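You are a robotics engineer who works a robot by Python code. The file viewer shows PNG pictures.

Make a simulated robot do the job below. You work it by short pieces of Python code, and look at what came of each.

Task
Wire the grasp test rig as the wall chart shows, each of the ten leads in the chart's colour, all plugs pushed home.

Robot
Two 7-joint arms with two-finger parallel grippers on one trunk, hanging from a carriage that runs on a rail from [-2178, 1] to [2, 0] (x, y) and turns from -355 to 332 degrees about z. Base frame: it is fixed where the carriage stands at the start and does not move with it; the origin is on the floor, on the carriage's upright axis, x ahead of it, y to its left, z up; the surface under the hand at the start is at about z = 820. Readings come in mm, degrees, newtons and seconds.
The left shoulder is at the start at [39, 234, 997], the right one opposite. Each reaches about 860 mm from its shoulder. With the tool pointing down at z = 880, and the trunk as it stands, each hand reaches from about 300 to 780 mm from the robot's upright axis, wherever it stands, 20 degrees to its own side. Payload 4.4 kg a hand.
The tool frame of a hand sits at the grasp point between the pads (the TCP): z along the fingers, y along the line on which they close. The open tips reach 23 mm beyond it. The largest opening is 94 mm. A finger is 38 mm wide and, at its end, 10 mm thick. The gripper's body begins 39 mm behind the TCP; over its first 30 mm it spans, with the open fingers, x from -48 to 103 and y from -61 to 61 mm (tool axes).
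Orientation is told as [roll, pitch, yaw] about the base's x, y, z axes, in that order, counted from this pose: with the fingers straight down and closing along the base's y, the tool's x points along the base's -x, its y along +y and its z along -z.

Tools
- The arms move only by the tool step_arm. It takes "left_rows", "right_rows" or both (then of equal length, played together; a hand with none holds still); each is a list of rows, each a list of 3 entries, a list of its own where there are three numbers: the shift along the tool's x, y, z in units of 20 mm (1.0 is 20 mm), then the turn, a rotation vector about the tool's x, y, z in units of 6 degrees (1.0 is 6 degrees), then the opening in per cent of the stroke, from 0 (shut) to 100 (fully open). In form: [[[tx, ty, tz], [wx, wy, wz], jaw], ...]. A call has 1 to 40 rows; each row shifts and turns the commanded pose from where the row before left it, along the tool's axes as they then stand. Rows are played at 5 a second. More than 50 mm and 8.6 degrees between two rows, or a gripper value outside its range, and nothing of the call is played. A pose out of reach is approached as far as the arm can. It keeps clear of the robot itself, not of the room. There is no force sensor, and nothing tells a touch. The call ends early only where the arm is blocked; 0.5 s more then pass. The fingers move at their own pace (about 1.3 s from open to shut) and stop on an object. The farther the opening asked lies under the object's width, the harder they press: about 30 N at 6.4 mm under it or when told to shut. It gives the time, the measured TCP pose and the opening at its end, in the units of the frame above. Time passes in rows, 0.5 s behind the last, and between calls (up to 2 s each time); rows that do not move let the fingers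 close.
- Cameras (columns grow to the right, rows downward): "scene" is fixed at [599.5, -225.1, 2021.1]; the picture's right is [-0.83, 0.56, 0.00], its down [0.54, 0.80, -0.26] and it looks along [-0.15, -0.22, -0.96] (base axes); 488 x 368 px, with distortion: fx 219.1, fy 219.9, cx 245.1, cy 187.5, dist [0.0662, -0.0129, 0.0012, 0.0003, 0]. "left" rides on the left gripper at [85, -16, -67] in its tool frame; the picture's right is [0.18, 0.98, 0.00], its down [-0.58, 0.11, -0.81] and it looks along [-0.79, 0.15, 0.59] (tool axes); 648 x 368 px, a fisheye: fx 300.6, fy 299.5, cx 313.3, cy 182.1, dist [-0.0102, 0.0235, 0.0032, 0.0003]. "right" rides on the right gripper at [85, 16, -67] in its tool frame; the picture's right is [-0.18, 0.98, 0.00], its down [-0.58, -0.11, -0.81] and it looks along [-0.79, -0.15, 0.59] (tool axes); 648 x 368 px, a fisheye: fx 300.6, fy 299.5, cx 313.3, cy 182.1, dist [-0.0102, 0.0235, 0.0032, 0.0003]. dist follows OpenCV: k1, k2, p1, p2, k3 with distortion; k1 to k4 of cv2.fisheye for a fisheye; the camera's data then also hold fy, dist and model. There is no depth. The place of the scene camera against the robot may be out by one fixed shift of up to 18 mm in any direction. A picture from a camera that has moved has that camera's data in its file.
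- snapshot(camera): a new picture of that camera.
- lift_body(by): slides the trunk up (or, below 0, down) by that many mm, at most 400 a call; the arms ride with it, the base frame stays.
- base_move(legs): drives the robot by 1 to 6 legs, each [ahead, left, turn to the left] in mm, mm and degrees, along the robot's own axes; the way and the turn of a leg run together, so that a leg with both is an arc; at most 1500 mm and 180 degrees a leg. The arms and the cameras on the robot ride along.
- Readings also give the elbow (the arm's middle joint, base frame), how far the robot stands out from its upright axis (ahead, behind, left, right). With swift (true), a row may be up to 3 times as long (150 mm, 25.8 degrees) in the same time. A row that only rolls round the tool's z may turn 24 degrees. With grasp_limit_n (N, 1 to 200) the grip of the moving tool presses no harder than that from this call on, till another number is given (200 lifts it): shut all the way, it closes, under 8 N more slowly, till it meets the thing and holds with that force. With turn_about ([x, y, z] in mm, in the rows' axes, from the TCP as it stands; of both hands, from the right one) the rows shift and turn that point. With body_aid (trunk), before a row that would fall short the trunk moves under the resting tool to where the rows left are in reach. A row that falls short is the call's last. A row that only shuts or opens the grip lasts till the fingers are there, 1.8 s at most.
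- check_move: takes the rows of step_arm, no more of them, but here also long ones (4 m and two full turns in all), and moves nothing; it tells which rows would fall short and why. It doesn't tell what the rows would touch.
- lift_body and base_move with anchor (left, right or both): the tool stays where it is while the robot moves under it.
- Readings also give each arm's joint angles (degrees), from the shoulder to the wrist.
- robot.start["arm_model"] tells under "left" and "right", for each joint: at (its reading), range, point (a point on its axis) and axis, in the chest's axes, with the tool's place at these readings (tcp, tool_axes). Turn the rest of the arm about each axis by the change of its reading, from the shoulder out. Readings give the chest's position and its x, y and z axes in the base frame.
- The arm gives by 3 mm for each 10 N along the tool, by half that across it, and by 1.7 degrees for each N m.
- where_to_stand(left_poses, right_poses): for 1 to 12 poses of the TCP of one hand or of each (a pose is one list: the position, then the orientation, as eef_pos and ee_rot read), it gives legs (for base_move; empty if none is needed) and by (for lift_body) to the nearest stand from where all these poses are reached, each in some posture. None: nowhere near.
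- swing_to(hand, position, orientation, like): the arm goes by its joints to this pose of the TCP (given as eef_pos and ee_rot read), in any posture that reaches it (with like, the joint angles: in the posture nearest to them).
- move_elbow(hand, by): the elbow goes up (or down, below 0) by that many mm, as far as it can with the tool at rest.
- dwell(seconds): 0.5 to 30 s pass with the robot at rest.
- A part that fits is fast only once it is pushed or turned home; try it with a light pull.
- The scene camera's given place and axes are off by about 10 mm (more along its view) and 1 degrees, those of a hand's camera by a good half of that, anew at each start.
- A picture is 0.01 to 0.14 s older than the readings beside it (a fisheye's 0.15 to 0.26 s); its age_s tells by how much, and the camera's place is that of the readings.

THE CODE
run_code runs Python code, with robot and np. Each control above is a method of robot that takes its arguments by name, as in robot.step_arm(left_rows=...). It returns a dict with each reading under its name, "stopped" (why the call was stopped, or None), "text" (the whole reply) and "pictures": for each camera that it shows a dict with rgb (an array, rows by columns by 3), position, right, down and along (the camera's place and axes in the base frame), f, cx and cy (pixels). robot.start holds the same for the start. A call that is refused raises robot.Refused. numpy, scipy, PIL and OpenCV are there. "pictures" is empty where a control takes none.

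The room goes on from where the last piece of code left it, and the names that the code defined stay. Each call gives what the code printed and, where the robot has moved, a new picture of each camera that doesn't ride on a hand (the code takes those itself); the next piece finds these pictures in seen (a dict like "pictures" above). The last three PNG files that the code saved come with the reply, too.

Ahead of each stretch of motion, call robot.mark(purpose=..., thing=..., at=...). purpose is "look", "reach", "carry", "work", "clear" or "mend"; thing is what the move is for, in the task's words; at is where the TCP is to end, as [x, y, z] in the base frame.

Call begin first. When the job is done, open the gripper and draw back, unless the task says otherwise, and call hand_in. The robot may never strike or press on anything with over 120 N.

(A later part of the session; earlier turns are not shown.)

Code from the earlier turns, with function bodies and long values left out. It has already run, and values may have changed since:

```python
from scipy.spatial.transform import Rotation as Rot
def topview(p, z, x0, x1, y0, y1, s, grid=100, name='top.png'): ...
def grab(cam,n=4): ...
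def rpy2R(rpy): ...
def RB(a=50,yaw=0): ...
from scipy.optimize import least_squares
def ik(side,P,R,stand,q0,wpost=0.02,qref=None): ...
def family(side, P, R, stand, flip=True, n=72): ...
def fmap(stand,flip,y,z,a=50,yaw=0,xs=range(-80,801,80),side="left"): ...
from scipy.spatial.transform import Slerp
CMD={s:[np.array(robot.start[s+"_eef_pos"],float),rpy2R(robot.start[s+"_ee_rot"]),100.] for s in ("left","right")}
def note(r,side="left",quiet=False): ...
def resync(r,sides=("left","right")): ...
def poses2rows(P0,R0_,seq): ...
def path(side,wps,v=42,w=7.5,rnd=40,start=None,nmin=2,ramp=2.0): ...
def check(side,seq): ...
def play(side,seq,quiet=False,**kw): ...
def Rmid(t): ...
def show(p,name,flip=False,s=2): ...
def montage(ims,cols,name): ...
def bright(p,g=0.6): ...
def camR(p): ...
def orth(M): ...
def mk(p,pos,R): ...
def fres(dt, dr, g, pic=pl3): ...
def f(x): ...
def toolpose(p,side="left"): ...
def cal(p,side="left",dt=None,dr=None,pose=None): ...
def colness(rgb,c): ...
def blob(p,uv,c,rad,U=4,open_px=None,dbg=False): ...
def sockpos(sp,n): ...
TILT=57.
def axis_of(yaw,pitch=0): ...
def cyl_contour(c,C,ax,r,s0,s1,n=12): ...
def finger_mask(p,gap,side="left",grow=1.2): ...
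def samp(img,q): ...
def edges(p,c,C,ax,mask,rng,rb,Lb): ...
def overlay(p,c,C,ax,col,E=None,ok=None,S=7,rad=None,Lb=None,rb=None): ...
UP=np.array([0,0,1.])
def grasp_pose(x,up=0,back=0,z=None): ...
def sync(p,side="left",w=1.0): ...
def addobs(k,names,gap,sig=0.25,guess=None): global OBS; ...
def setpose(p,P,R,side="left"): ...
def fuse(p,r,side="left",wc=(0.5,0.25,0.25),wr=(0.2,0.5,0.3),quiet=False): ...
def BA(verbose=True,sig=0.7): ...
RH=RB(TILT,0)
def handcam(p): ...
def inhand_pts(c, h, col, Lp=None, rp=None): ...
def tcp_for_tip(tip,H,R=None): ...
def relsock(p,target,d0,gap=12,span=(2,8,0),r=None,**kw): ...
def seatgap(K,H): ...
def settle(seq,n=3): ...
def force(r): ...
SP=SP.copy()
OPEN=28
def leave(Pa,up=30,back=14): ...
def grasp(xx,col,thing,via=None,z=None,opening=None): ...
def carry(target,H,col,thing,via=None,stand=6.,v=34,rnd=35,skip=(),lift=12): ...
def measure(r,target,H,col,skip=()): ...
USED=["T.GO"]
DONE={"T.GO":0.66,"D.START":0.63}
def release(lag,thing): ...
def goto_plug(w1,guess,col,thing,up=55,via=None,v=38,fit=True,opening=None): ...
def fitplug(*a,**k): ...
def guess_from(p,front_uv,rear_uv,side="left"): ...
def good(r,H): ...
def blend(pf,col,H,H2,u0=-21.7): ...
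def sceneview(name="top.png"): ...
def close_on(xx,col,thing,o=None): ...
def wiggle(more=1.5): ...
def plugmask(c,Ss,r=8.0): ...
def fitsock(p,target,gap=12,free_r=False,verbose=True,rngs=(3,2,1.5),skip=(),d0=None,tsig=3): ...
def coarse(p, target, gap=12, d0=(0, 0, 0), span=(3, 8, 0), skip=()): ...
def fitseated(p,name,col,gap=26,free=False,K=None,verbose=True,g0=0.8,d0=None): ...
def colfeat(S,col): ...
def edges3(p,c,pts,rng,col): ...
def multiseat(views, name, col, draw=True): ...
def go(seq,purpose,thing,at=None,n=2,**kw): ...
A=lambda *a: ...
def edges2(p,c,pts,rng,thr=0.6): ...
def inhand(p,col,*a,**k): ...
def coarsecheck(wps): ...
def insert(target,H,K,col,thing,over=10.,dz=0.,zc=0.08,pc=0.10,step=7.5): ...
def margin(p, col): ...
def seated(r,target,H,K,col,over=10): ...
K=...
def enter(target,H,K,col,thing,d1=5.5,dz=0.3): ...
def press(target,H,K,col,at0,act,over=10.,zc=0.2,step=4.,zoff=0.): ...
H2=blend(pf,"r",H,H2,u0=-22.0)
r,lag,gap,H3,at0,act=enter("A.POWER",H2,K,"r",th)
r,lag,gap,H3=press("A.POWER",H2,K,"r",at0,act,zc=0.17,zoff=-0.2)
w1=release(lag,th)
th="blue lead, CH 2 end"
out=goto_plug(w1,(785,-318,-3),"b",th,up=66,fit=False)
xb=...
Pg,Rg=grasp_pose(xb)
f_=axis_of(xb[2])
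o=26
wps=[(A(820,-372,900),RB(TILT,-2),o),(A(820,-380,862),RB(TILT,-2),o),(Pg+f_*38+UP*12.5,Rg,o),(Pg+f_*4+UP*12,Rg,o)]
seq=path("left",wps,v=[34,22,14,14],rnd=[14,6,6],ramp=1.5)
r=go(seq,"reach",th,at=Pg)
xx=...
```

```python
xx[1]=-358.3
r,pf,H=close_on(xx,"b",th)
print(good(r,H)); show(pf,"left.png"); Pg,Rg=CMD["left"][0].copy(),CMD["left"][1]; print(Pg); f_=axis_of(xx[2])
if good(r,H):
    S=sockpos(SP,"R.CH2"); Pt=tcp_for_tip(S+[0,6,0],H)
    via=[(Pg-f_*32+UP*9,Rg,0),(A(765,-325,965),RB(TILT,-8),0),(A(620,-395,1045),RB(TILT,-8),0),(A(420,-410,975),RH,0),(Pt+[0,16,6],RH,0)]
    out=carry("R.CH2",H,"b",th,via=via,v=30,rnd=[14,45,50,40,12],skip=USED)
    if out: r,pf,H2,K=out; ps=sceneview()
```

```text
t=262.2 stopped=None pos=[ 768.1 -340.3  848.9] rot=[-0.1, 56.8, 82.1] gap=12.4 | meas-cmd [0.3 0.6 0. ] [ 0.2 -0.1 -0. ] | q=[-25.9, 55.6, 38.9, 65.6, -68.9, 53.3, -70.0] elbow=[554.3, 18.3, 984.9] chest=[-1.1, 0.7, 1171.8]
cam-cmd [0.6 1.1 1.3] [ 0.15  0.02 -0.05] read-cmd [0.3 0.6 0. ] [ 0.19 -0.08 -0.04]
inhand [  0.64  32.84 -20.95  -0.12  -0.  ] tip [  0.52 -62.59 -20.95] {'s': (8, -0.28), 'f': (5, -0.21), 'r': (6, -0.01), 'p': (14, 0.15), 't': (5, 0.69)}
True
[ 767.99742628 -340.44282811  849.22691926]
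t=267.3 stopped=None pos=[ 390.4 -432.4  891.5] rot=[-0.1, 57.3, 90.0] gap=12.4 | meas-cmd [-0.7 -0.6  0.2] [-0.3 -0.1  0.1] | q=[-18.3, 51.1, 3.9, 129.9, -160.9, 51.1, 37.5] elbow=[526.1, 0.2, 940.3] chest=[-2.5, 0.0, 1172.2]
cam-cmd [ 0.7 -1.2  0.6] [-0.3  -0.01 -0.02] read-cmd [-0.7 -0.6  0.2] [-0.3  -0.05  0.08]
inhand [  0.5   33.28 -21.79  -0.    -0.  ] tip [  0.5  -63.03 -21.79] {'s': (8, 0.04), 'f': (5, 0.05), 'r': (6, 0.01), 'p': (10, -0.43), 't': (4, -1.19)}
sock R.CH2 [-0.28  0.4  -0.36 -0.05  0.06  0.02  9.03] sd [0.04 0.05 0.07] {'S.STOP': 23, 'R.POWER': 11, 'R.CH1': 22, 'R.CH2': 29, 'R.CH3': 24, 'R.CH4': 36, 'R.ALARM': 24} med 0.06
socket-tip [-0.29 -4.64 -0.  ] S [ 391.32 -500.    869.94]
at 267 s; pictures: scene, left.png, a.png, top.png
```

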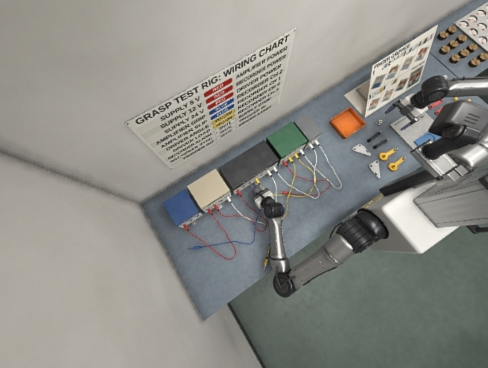

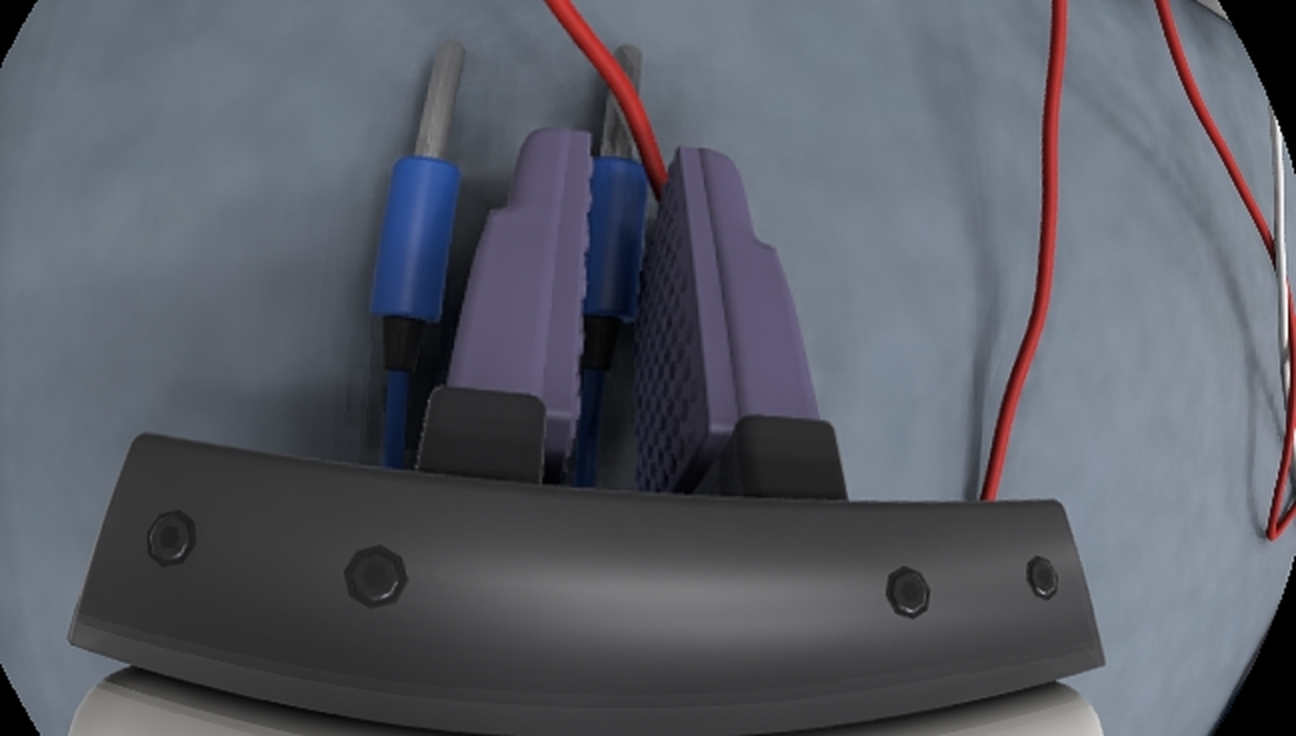

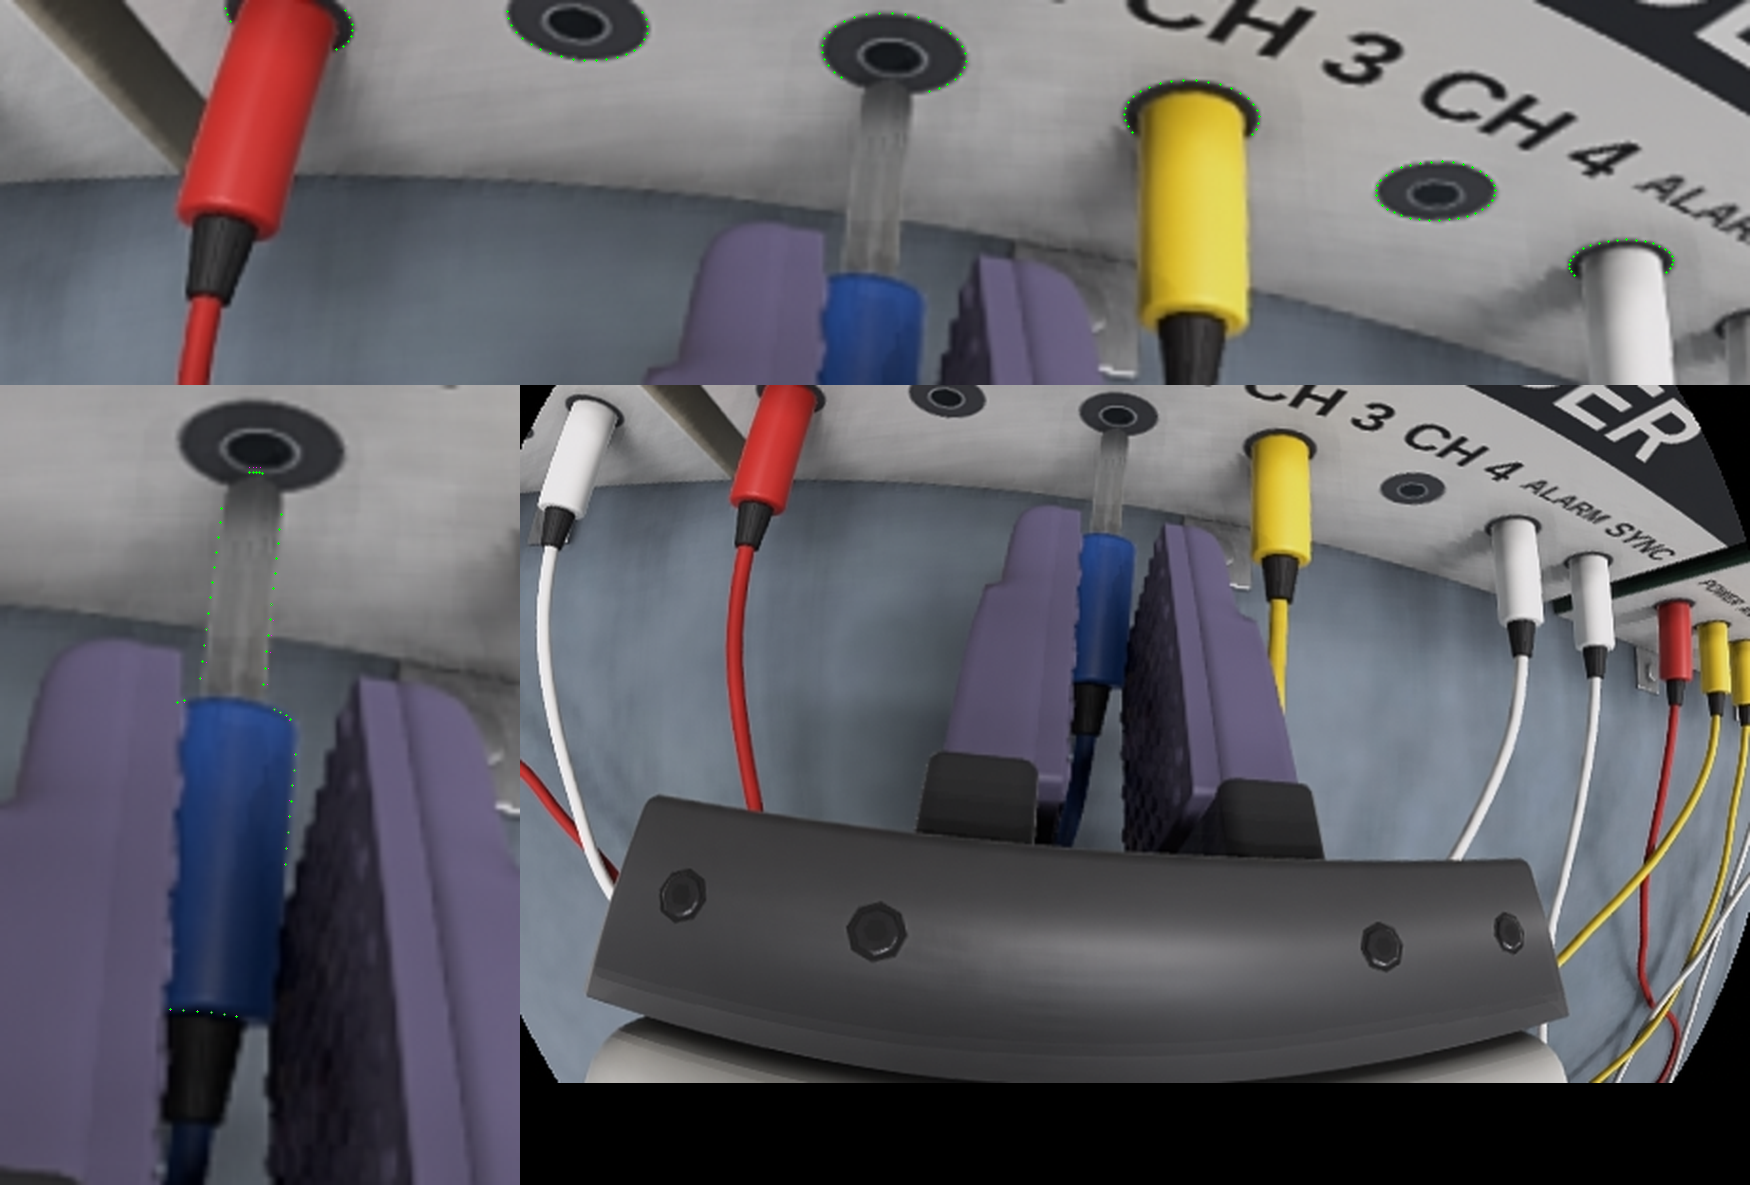

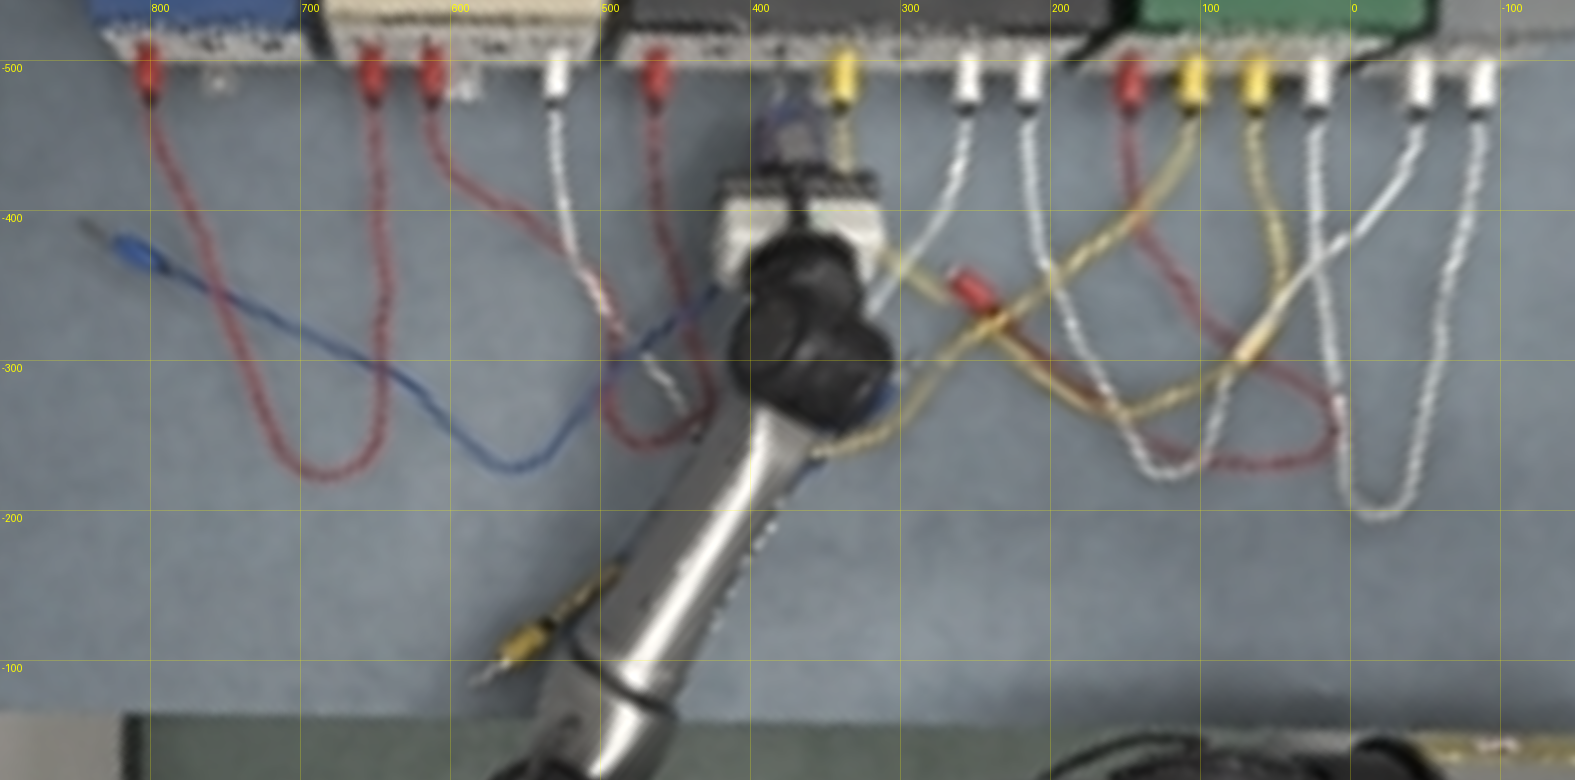

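```python
H2=blend(pf,"b",H,H2,u0=-21.9); H2["tip"][0]=0.3
out=insert("R.CH2",H2,K,"b",th,zc=0.14,dz=0.2)
if out: r,lag,gap,H3=out; ps=sceneview()
```

```text
inhand [  0.56  33.23 -21.55  -0.05   0.  ] tip [  0.51 -62.98 -21.55] {'s': (8, 0.03), 'f': (5, 0.14), 'r': (6, 0.05), 'p': (10, -0.42), 't': (5, -1.03)}
t=269.6 stopped=None pos=[ 391.6 -468.1  891.9] rot=[0.0, 56.8, 90.1] gap=12.7 | meas-cmd [ 0.6  8.7 -1.2] [1.2 0.  0.1] | q=[-8.6, 50.5, -1.6, 124.5, -158.7, 52.8, 35.3] elbow=[520.6, -39.5, 928.5] chest=[-0.4, 3.7, 1171.9]
sock R.CH2 [-0.64 -9.47  1.32 -0.09  0.04  0.04  9.03] sd [0.06 0.04 0.1 ] {'R.POWER': 24, 'R.CH1': 36, 'R.CH2': 12, 'R.CH3': 19, 'R.CH4': 36, 'R.ALARM': 24} med 0.09
inhand [  0.67  32.69 -19.95  -0.09] front edge, ring margin px [78.2  2.2]
trunk [ 0.166 -0.012  0.011] hand minus command [ 0.36  9.86 -1.68] FACE minus socket [0.73 0.47 1.41]
hand z moved -0.28
at 270 s; pictures: scene, a.png, top.png
```

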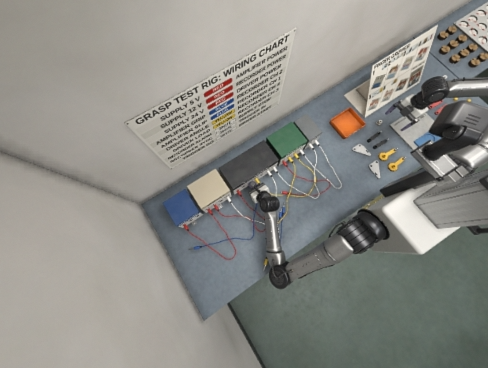

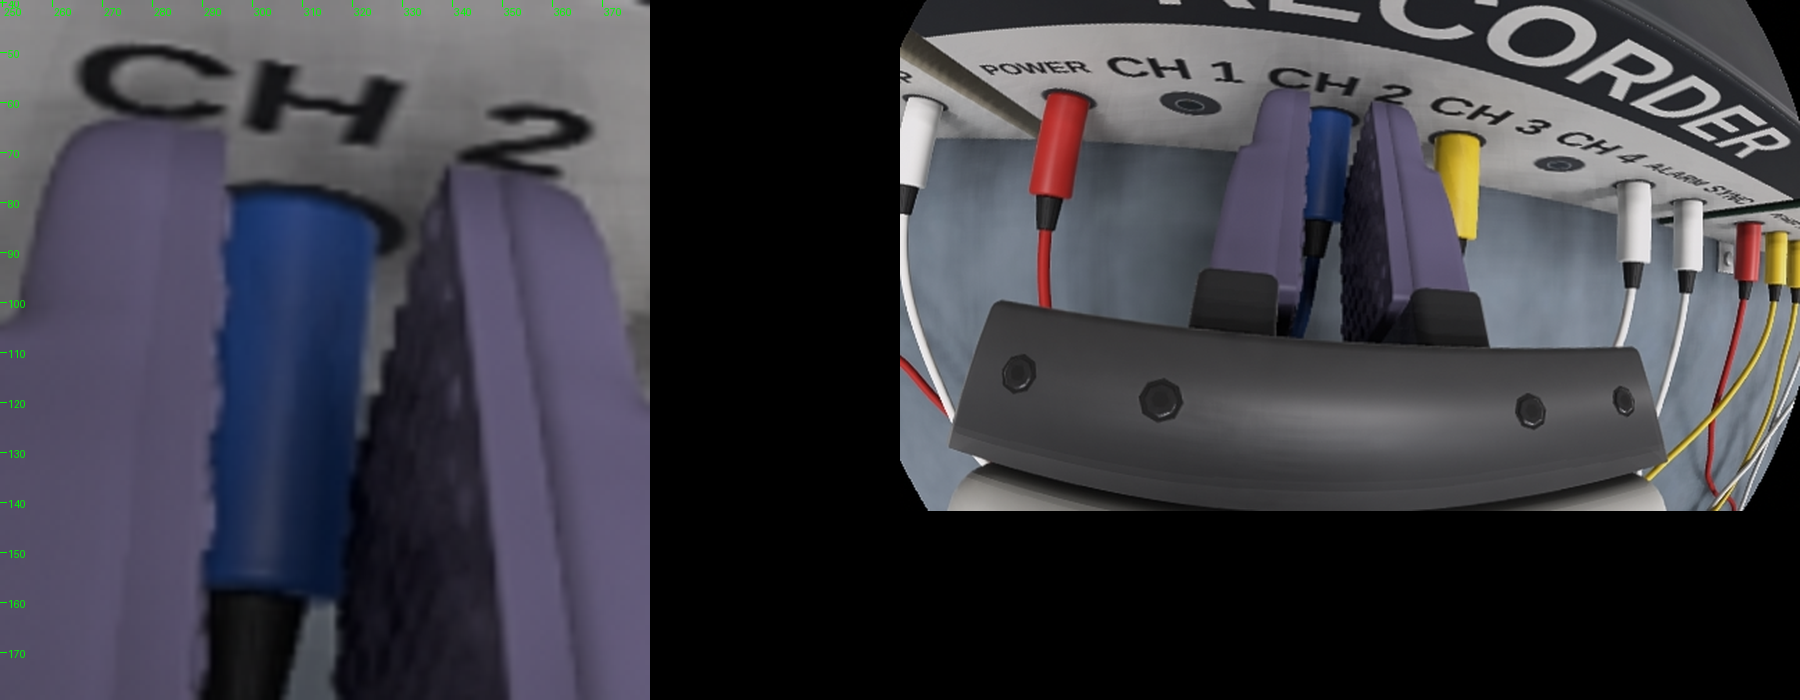

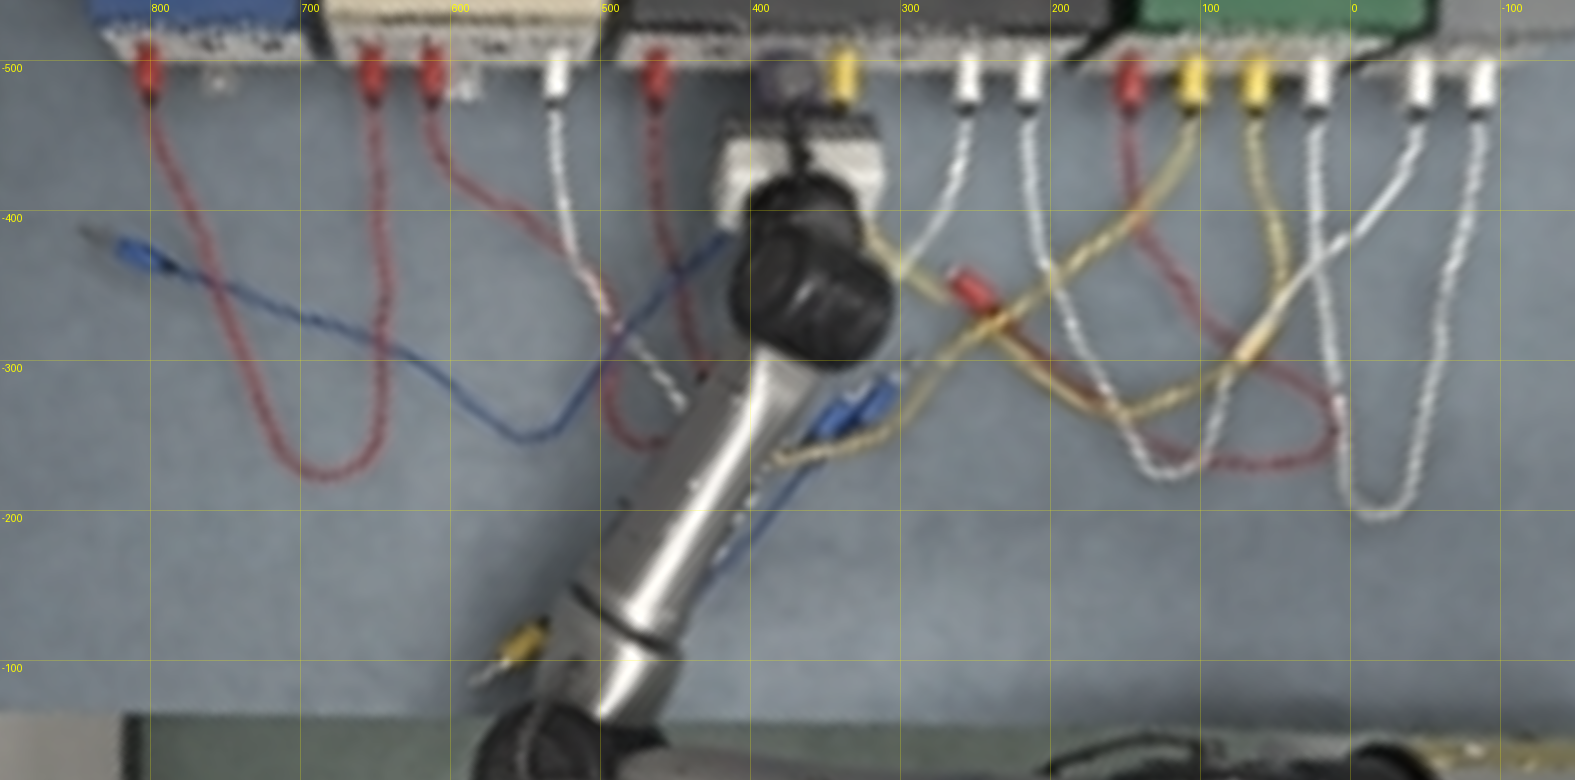

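```python
USED.append("R.CH2"); DONE["R.CH2"]=gap[1]
Pg,Rg=grasp_pose((811,-370,68))
w=[(A(391,-452,922),RH,28),(A(560,-410,935),RB(TILT,10),28),(Pg+UP*60,Rg,28),(Pg,Rg,28),(Pg+UP*70,RB(TILT,50),0),(A(761,-410,915),RH,0),(A(761,-480,893),RH,0)]
seq=path("left",w,v=60,w=12,ramp=0.01,rnd=5); print(len(seq),check("left",seq))
```

```text
17 every row is in reach
at 270 s; pictures: scene
```

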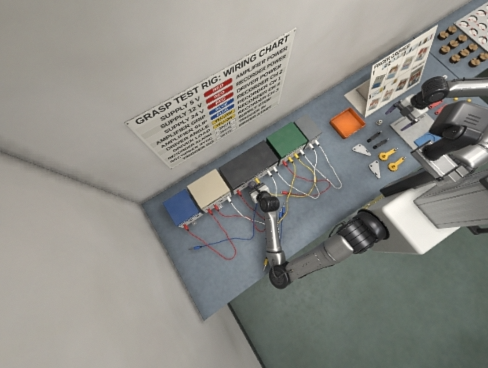

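```python
am=robot.start["arm_model"]["left"]; AT=np.array(am["at"]); PT=np.array(am["point"]); AX=np.array(am["axis"]); AX/=np.linalg.norm(AX,axis=1,keepdims=True); RNG=np.array(am["range"])
def fk(q,chest):
    Cp,Cr=chest; Rr=np.eye(3); t=np.zeros(3); pts=[]
    for i in range(7):
        pts.append(Rr@PT[i]+t)
        Ri=Rot.from_rotvec(AX[i]*np.radians(q[i]-AT[i])).as_matrix(); t=t+Rr@(PT[i]-Ri@PT[i]); Rr=Rr@Ri
    P=Rr@np.array(am["tcp"])+t; R=Rr@np.array(am["tool_axes"]).T
    return Cp+Cr@P,Cr@R,(Cp+np.array(pts)@Cr.T)
def chest_of(r,dz=0): return np.array(r["chest position"])+[0,0,dz],orth(np.array(r["chest axes"]).T)
q0=np.array(r["left_joint angles"]); ch=chest_of(r); P_,R_,pts_=fk(q0,ch); print(P_.round(1),r["left_eef_pos"],pts_[3].round(),r["left_elbow"],np.degrees(Rot.from_matrix(R_@rpy2R(r["left_ee_rot"]).T).magnitude()))
def ik(P,R,q0,ch,ez=None,wq=.02):
    def f(q):
        Pq,Rq,pts=fk(q,ch); res=[Pq-P,np.degrees(Rot.from_matrix(Rq@R.T).as_rotvec())*5,(q-q0)*wq]
        if ez is not None: res.append([(pts[3][2]-ez)*.2])
        return np.concatenate(res)
    s=least_squares(f,np.clip(q0,RNG[:,0]+.5,RNG[:,1]-.5),bounds=(RNG[:,0],RNG[:,1])); return s.x,fk(s.x,ch)[2][3],np.linalg.norm(s.fun[:6])
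q=q0.copy()
for P_,R_,_ in seq:
    q,e,err=ik(P_,R_,q,ch); print(P_.round(),q.round(),e.round(),round(err,1))
```

```text
[ 392.3 -466.7  892.3] [391.6, -468.1, 891.9] [522. -35. 931.] [520.6, -39.5, 928.5] 0.07624243363698029
[ 411. -447.  924.] [ -14.   54.    6.  129. -155.   54.   36.] [539. -17. 953.] 0.0
[ 466. -433.  928.] [ -23.   55.   17.  126. -150.   50.   34.] [547.  13. 971.] 0.0
[ 521. -420.  932.] [ -30.   55.   27.  122. -144.   46.   29.] [551.  37. 984.] 0.0
[ 574. -407.  933.] [ -33.   54.   34.  118. -141.   46.   27.] [549.  50. 987.] 0.0
[ 620. -398.  928.] [ -30.   51.   35.  114. -149.   50.   33.] [538.  48. 969.] 0.0
[ 666. -389.  923.] [ -26.   50.   35.  110. -156.   55.   38.] [531.  38. 955.] 0.0
[ 713. -380.  918.] [ -22.   49.   35.  104. -162.   59.   43.] [528.  22. 946.] 0.0
[ 759. -371.  913.] [ -36.   66.   30.   96. -164.   57.   74.] [ 583.   18. 1046.] 0.1
[ 795. -363.  895.] [ -35.   73.   22.   88. -164.   57.   86.] [ 595.   -7. 1072.] 0.0
[ 795. -363.  859.] [ -66.   88.   28.   85. -164.   47.  113.] [ 608.  -57. 1148.] 1.6
[ 795. -363.  904.] [ -66.   78.   43.   89. -162.   40.   89.] [ 604.    3. 1127.] 0.0
[ 790. -370.  918.] [ -66.   75.   47.   89. -154.   30.   72.] [ 601.   21. 1121.] 0.0
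[ 782. -381.  917.] [ -66.   75.   47.   86. -140.   19.   52.] [ 601.   21. 1121.] 0.0
[ 774. -392.  917.] [-66.  76.  46.  82. -98.  12.   5.] [ 603.   14. 1124.] 0.1
[ 767. -402.  916.] [-39.  69.  35.  77. -75.  27. -35.] [ 590.   13. 1065.] 0.0
[ 761. -426.  910.] [-23.  68.  25.  70. -69.  37. -50.] [ 587.  -17. 1045.] 0.0
[ 761. -480.  893.] [  2.  65.   7.  60. -75.  40. -51.] [ 575.  -78. 1020.] 0.0
at 270 s; pictures: none, as the robot has not moved
```

```python
def simswing(qa,qb,ch):
    out=[]
    for t in np.linspace(0,1,11):
        P,R,pts=fk(qa+(qb-qa)*t,ch); body=np.array([[0,0,23],[19,0,23],[-19,0,23],[103,0,-60],[-48,0,-60],[0,61,-50],[0,-61,-50]])@R.T+P
        out.append(np.r_[P,body[:,1].min(),body[:,2].min(),body[:,0].max(),pts[3]])
    return np.array(out).round()
W1=(A(440,-385,990),RH); q1=q0.copy()
for t in (.3,.6,1): q1,e,err=ik(CMD["left"][0]*(1-t)+W1[0]*t,RH,q1,ch)
print(q1.round(),e.round(),err)
W2=(Pg+UP*110,Rg)
for ez in (1100,1170,1230):
    q2,e,err=ik(W2[0],W2[1],np.array([10,75,-50,90,0,-50,-70.]),ch,ez=ez); print(ez,q2.round(),e.round(),round(err,2))
    if ez==1170: qlike=q2; print(simswing(q1,q2,ch))
print(robot.where_to_stand(left_poses=[list(W2[0])+[0,57,158]])["text"])
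```

```text
[ -32.   54.   33.  139. -139.   57.   29.] [549.  45. 984.] 0.0048529904484535
1100 [ 132.  105. -140.   93.   22.  -61.  -99.] [ 600.    3. 1101.] 0.03
1170 [  78.   98. -101.   93.   26.  -56.  -84.] [ 609.  -16. 1171.] 0.02
[[ 440. -385.  990. -415.  962.  501.  549.   45.  984.]
 [ 372. -421.  990. -449.  963.  446.  560.   -2.  988.]
 [ 324. -445. 1003. -470.  978.  403.  569.  -43. 1003.]
 [ 304. -468. 1021. -491.  991.  382.  578.  -75. 1026.]
 [ 312. -497. 1036. -520.  999.  390.  586.  -96. 1055.]
 [ 350. -528. 1045. -552. 1005.  426.  593. -106. 1086.]
 [ 419. -554. 1046. -579. 1006.  490.  599. -105. 1116.]
 [ 514. -558. 1040. -584. 1003.  572.  604.  -93. 1142.]
 [ 622. -530. 1025. -553.  993.  658.  608.  -73. 1161.]
 [ 723. -462.  999. -480.  973.  745.  609.  -46. 1171.]
 [ 795. -363.  959. -404.  930.  822.  609.  -16. 1171.]]
1230 [ 13. 102. -49.  93.  28. -50. -69.] [ 605.  -49. 1230.] 0.0
legs: []
by: 0.0
at 270 s; pictures: scene
```

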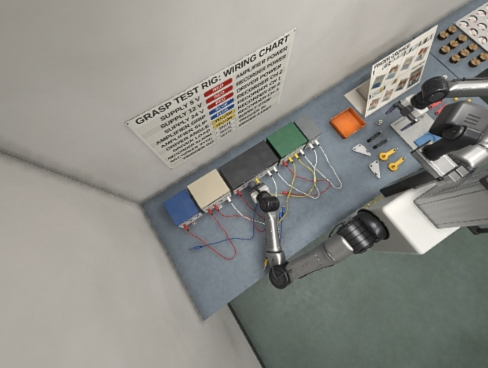

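```python
for Pw,Rw in [(A(620,-380,965),RB(57,0)),(A(640,-360,965),RB(70,10)),(A(650,-350,960),RB(75,15))]:
    q1=q0.copy()
    for t in np.linspace(.1,1,8): q1,e,err=ik(CMD["left"][0]*(1-t)+Pw*t+[0,0,30*np.sin(np.pi*t)],Slerp([0,1],Rot.from_matrix([RH,Rw]))([t])[0].as_matrix(),q1,ch)
    print(Pw,q1.round(),e.round())
    for ez,g in ((1230,[13,102,-49,93,28,-50,-69.]),(1150,[-20,85,10,93,10,-50,-60.])):
        q2,e,err=ik(W2[0],W2[1],np.array(g),ch,ez=ez); S_=simswing(q1,q2,ch); print(ez,q2.round(),e.round()); print(S_[::2,:6])
```

```text
[ 620. -380.  965.] [ -44.   56.   49.  110. -105.   41.   -9.] [ 558.   75. 1021.]
1230 [ 13. 102. -49.  93.  28. -50. -69.] [ 605.  -49. 1230.]
[[ 620. -380.  965. -410.  937.  681.]
 [ 540. -461.  979. -489.  953.  612.]
 [ 525. -511.  988. -538.  955.  593.]
 [ 576. -529.  976. -555.  948.  629.]
 [ 680. -488.  957. -510.  932.  705.]
 [ 795. -363.  959. -404.  930.  822.]]
1150 [-66.  79.  51.  93.  24. -59. -92.] [ 606.   -4. 1134.]
[[ 620. -380.  965. -410.  937.  681.]
 [ 620. -409. 1011. -437.  981.  685.]
 [ 659. -427. 1047. -451. 1003.  715.]
 [ 721. -428. 1050. -451. 1005.  755.]
 [ 776. -406. 1015. -422.  983.  798.]
 [ 795. -364.  959. -405.  930.  822.]]
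[ 640. -360.  965.] [ -53.   53.   50.  112. -123.   20.   11.] [ 550.  110. 1034.]
1230 [ 13. 102. -49.  93.  28. -50. -69.] [ 605.  -49. 1230.]
[[ 640. -360.  965. -388.  939.  692.]
 [ 561. -444.  961. -471.  928.  626.]
 [ 542. -497.  964. -522.  928.  603.]
 [ 587. -517.  956. -541.  926.  634.]
 [ 685. -480.  948. -500.  922.  706.]
 [ 795. -363.  959. -404.  930.  822.]]
1150 [-66.  79.  51.  93.  24. -59. -92.] [ 606.   -4. 1134.]
[[ 640. -360.  965. -388.  939.  692.]
 [ 643. -387. 1004. -412.  965.  699.]
 [ 680. -403. 1037. -427.  988.  727.]
 [ 737. -405. 1041. -428.  994.  762.]
 [ 784. -391. 1010. -407.  976.  807.]
 [ 795. -364.  959. -405.  930.  822.]]
[ 650. -350.  960.] [ -49.   49.   48.  113. -138.   18.   22.] [ 533.  119. 1008.]
1230 [ 13. 102. -49.  93.  28. -50. -69.] [ 605.  -49. 1230.]
[[ 650. -350.  960. -376.  929.  696.]
 [ 563. -442.  958. -468.  920.  626.]
 [ 538. -497.  965. -521.  925.  598.]
 [ 582. -519.  957. -543.  925.  629.]
 [ 682. -483.  948. -503.  923.  703.]
 [ 795. -363.  959. -404.  930.  822.]]
1150 [-66.  79.  51.  93.  24. -59. -92.] [ 606.   -4. 1134.]
[[ 650. -350.  960. -376.  929.  696.]
 [ 650. -375.  999. -399.  956.  703.]
 [ 685. -391. 1036. -415.  984.  731.]
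 [ 742. -395. 1044. -418.  993.  766.]
 [ 788. -385. 1013. -401.  977.  811.]
 [ 795. -364.  959. -405.  930.  822.]]
at 270 s; pictures: none, as the robot has not moved
```

```python
w1=release(lag,th); th="blue lead, GRIP end"
out=goto_plug(w1,(811,-370,52),"b",th,up=60,via=[(A(600,-405,935),RB(TILT,8),OPEN)],fit=False,opening=34)
if out:
    r,plf,xx,pr=out
    xx,I=fitplug(plf,(811,-370),66,"b",r["left_finger_gap"],rngs=(8,5,3,2,1.5)); I.resize((450,450)).save("a.png")
```

```text
t=274.2 stopped=None pos=[ 798.1 -358.3  908.2] rot=[0.2, 57.0, 142.2] gap=32.2 | meas-cmd [ 1.   0.9 -0.7] [-0.1  0.1  0. ] | q=[-25.5, 54.5, 37.8, 89.3, -156.8, 48.8, 42.9] elbow=[549.4, 20.2, 980.0] chest=[-1.0, -0.0, 1172.0]
cam-cmd [-0.   1.6  0.1] [-0.11  0.14  0.02] read-cmd [ 1.   0.9 -0.7] [-0.09  0.07  0.03]
plug b [ 811.18 -368.7    67.64    6.92   29.36] n [23, 6, 6] med res px 0.22
at 274 s; pictures: scene, left.png, right.png, a.png
```

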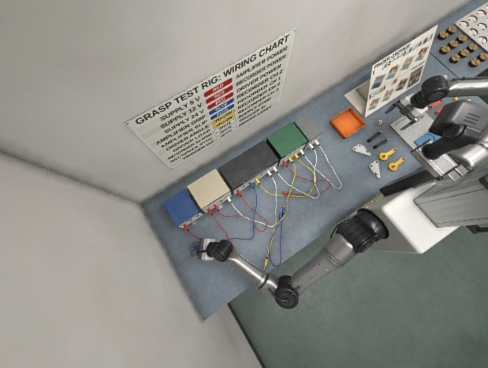

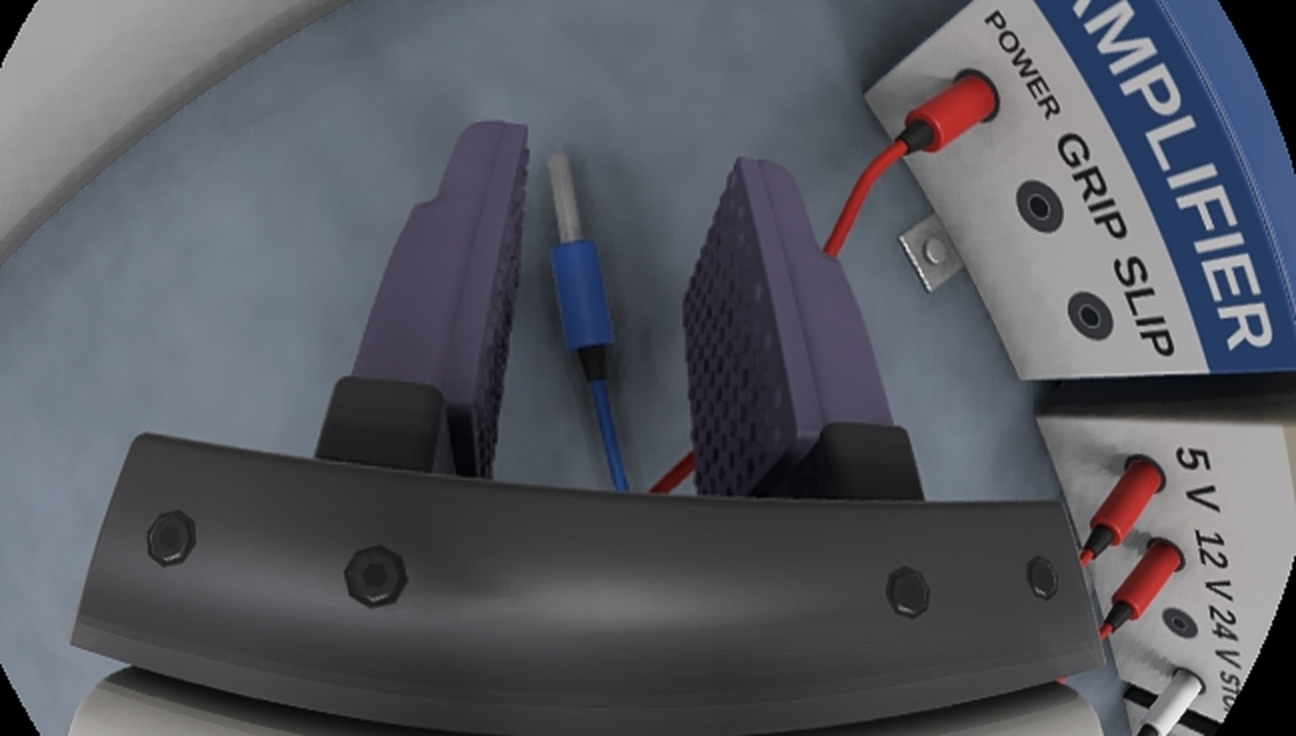

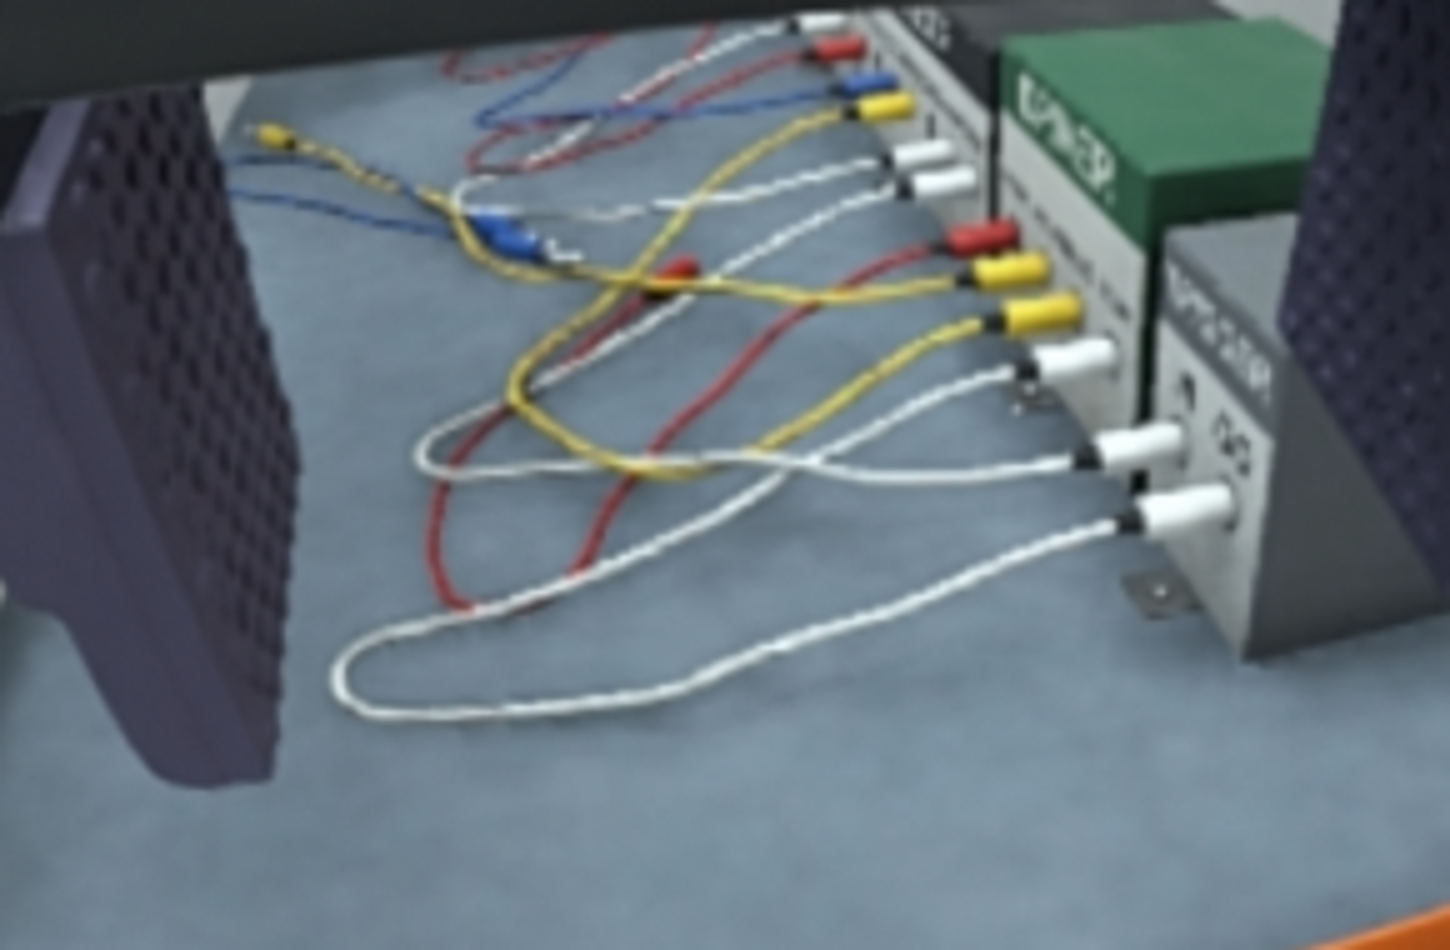

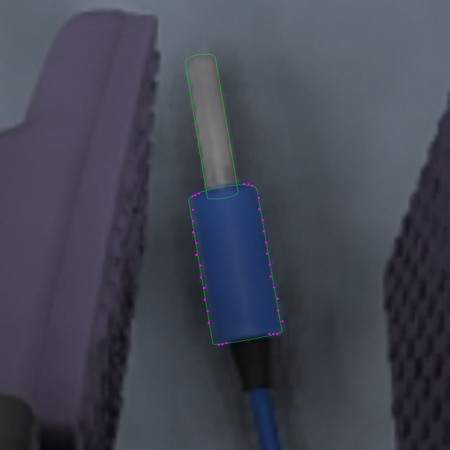

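```python
yh=55.; C_=np.r_[xx[:2],0]-10*axis_of(xx[2])+10*axis_of(yh); xh=np.array([C_[0],C_[1],yh])
Pg,Rg=grasp_pose(xh); q,e,err=ik(Pg,Rg,np.array(r["left_joint angles"]),chest_of(r)); print(q.round(),e.round(),err)
out=grasp(xh,"b",th,opening=32)
if out:
    r,pf,H=out; print(good(r,H)); show(pf,"left.png"); print(CMD["left"][0])
    if good(r,H):
        S=sockpos(SP,"A.GRIP"); Pt=tcp_for_tip(S+[0,6,0],H)
        via=[(A(803,-368,925),RB(TILT,42),0),(A(768,-408,925),RB(TILT,6),0),(Pt+[0,13,5],RH,0)]
        out=carry("A.GRIP",H,"b",th,via=via,v=26,rnd=[30,20,8],skip=USED)
        if out: r,pf,H2,K=out; ps=sceneview()
```

```text
[ -23.   54.   29.   84. -164.   44.   52.] [544.  11. 968.] 3.5905380999540726
left hand would fall short: row 4 (row 4: joint 5 at its end (1 is at the shoulder); short by 6.0 mm and 0.0 degrees; another posture of the arm reaches the last pose; with body_aid the robot looks for a place from which the rows are in reach)
at 274 s; pictures: scene
```

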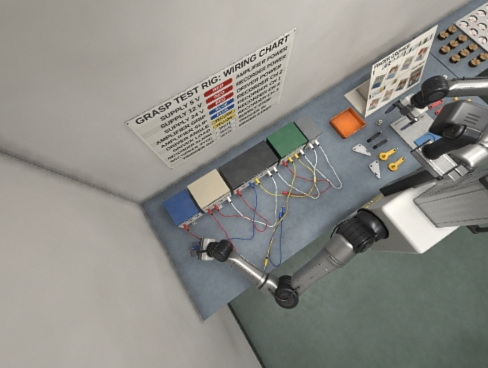

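```python
for yh in (52.,49.,46.,43.):
    C_=np.r_[xx[:2],0]-10*axis_of(xx[2])+10*axis_of(yh); xh=np.array([C_[0],C_[1],yh]); Pg,Rg=grasp_pose(xh)
    seq=path("left",[(Pg+UP*22,Rg,34),(Pg,Rg,34)],v=22,ramp=1.5,rnd=15); q=np.array(r["left_joint angles"])
    for P_,R_,_ in seq: q,e,err=ik(P_,R_,q,chest_of(r))
    print(yh,q.round(),e.round(),round(err,2),check("left",seq))
```

```text
52.0 [ -21.   51.   32.   84. -162.   43.   44.] [534.  11. 953.] 0.0 every row is in reach
49.0 [ -23.   52.   32.   83. -159.   40.   41.] [538.  16. 960.] 0.0 every row is in reach
46.0 [ -25.   53.   32.   83. -155.   37.   38.] [542.  20. 968.] 0.0 every row is in reach
43.0 [ -27.   54.   32.   82. -150.   34.   35.] [547.  24. 977.] 0.0 every row is in reach
at 274 s; pictures: scene
```

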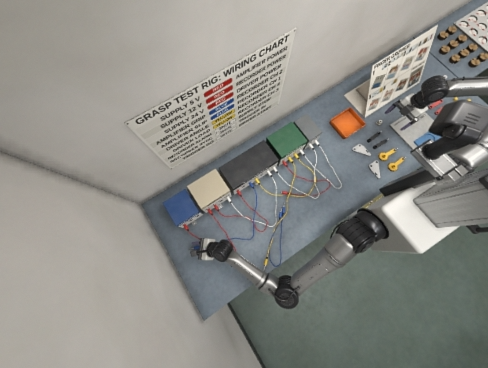

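```python
yh=50.; C_=np.r_[xx[:2],0]-10*axis_of(xx[2])+10*axis_of(yh); xh=np.array([C_[0],C_[1],yh])
out=grasp(xh,"b",th,opening=34)
if out:
    r,pf,H=out; print(good(r,H)); show(pf,"left.png"); print(CMD["left"][0])
    if good(r,H):
        S=sockpos(SP,"A.GRIP"); Pt=tcp_for_tip(S+[0,6,0],H)
        via=[(A(803,-368,925),RB(TILT,40),0),(A(768,-408,925),RB(TILT,6),0),(Pt+[0,13,5],RH,0)]
        out=carry("A.GRIP",H,"b",th,via=via,v=26,rnd=[30,20,8],skip=USED)
        if out: r,pf,H2,K=out; ps=sceneview()
```

```text
t=276.7 stopped=None pos=[ 797.5 -361.8  849.5] rot=[0.2, 57.0, 140.4] gap=12.5 | meas-cmd [ 1.4 -1.8  0.6] [-0.1  0.1  0.2] | q=[-21.5, 51.1, 31.7, 83.2, -159.9, 40.9, 41.8] elbow=[536.6, 12.8, 955.8] chest=[-0.9, -0.1, 1172.0]
cam-cmd [ 0.7 -1.7  0.4] [-0.16  0.11  0.2 ] read-cmd [ 1.4 -1.8  0.6] [-0.08  0.07  0.23]
inhand [ -0.1   33.69 -21.48   0.01  -0.  ] tip [ -0.1  -63.44 -21.48] {'s': (8, -0.1), 'f': (6, -0.11), 'r': (6, 0.02), 'p': (24, -0.15), 't': (5, 0.63)}
True
[ 796.61888038 -360.88844314  849.14473276]
t=279.4 stopped=None pos=[ 762.2 -428.9  890.7] rot=[0.3, 56.8, 90.2] gap=12.5 | meas-cmd [ 0.5  2.1 -1.1] [ 0.2  0.2 -0.1] | q=[-19.6, 67.1, 21.2, 67.6, -67.5, 36.6, -52.9] elbow=[580.3, -27.2, 1034.0] chest=[-1.0, -0.0, 1172.0]
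cam-cmd [-1.7  0.2 -0.9] [ 0.05  0.2  -0.02] read-cmd [ 0.5  2.1 -1.1] [ 0.2   0.16 -0.05]
inhand [  0.33  33.65 -21.1    0.06  -0.  ] tip [  0.39 -63.4  -21.1 ] {'s': (8, 0.01), 'f': (6, 0.08), 'r': (5, 0.01), 'p': (3, -0.29), 't': (2, -1.39)}
sock A.GRIP [ 0.18  0.95 -0.21 -0.02  0.05  0.07  9.06] sd [0.05 0.13 0.17] {'A.POWER': 7, 'A.GRIP': 23, 'A.SLIP': 36, 'S.5V': 24, 'S.12V': 24} med 0.06
socket-tip [ 0.06 -5.68 -0.  ] S [ 761.76 -499.45  870.09]
at 279 s; pictures: scene, left.png, a.png, top.png
```

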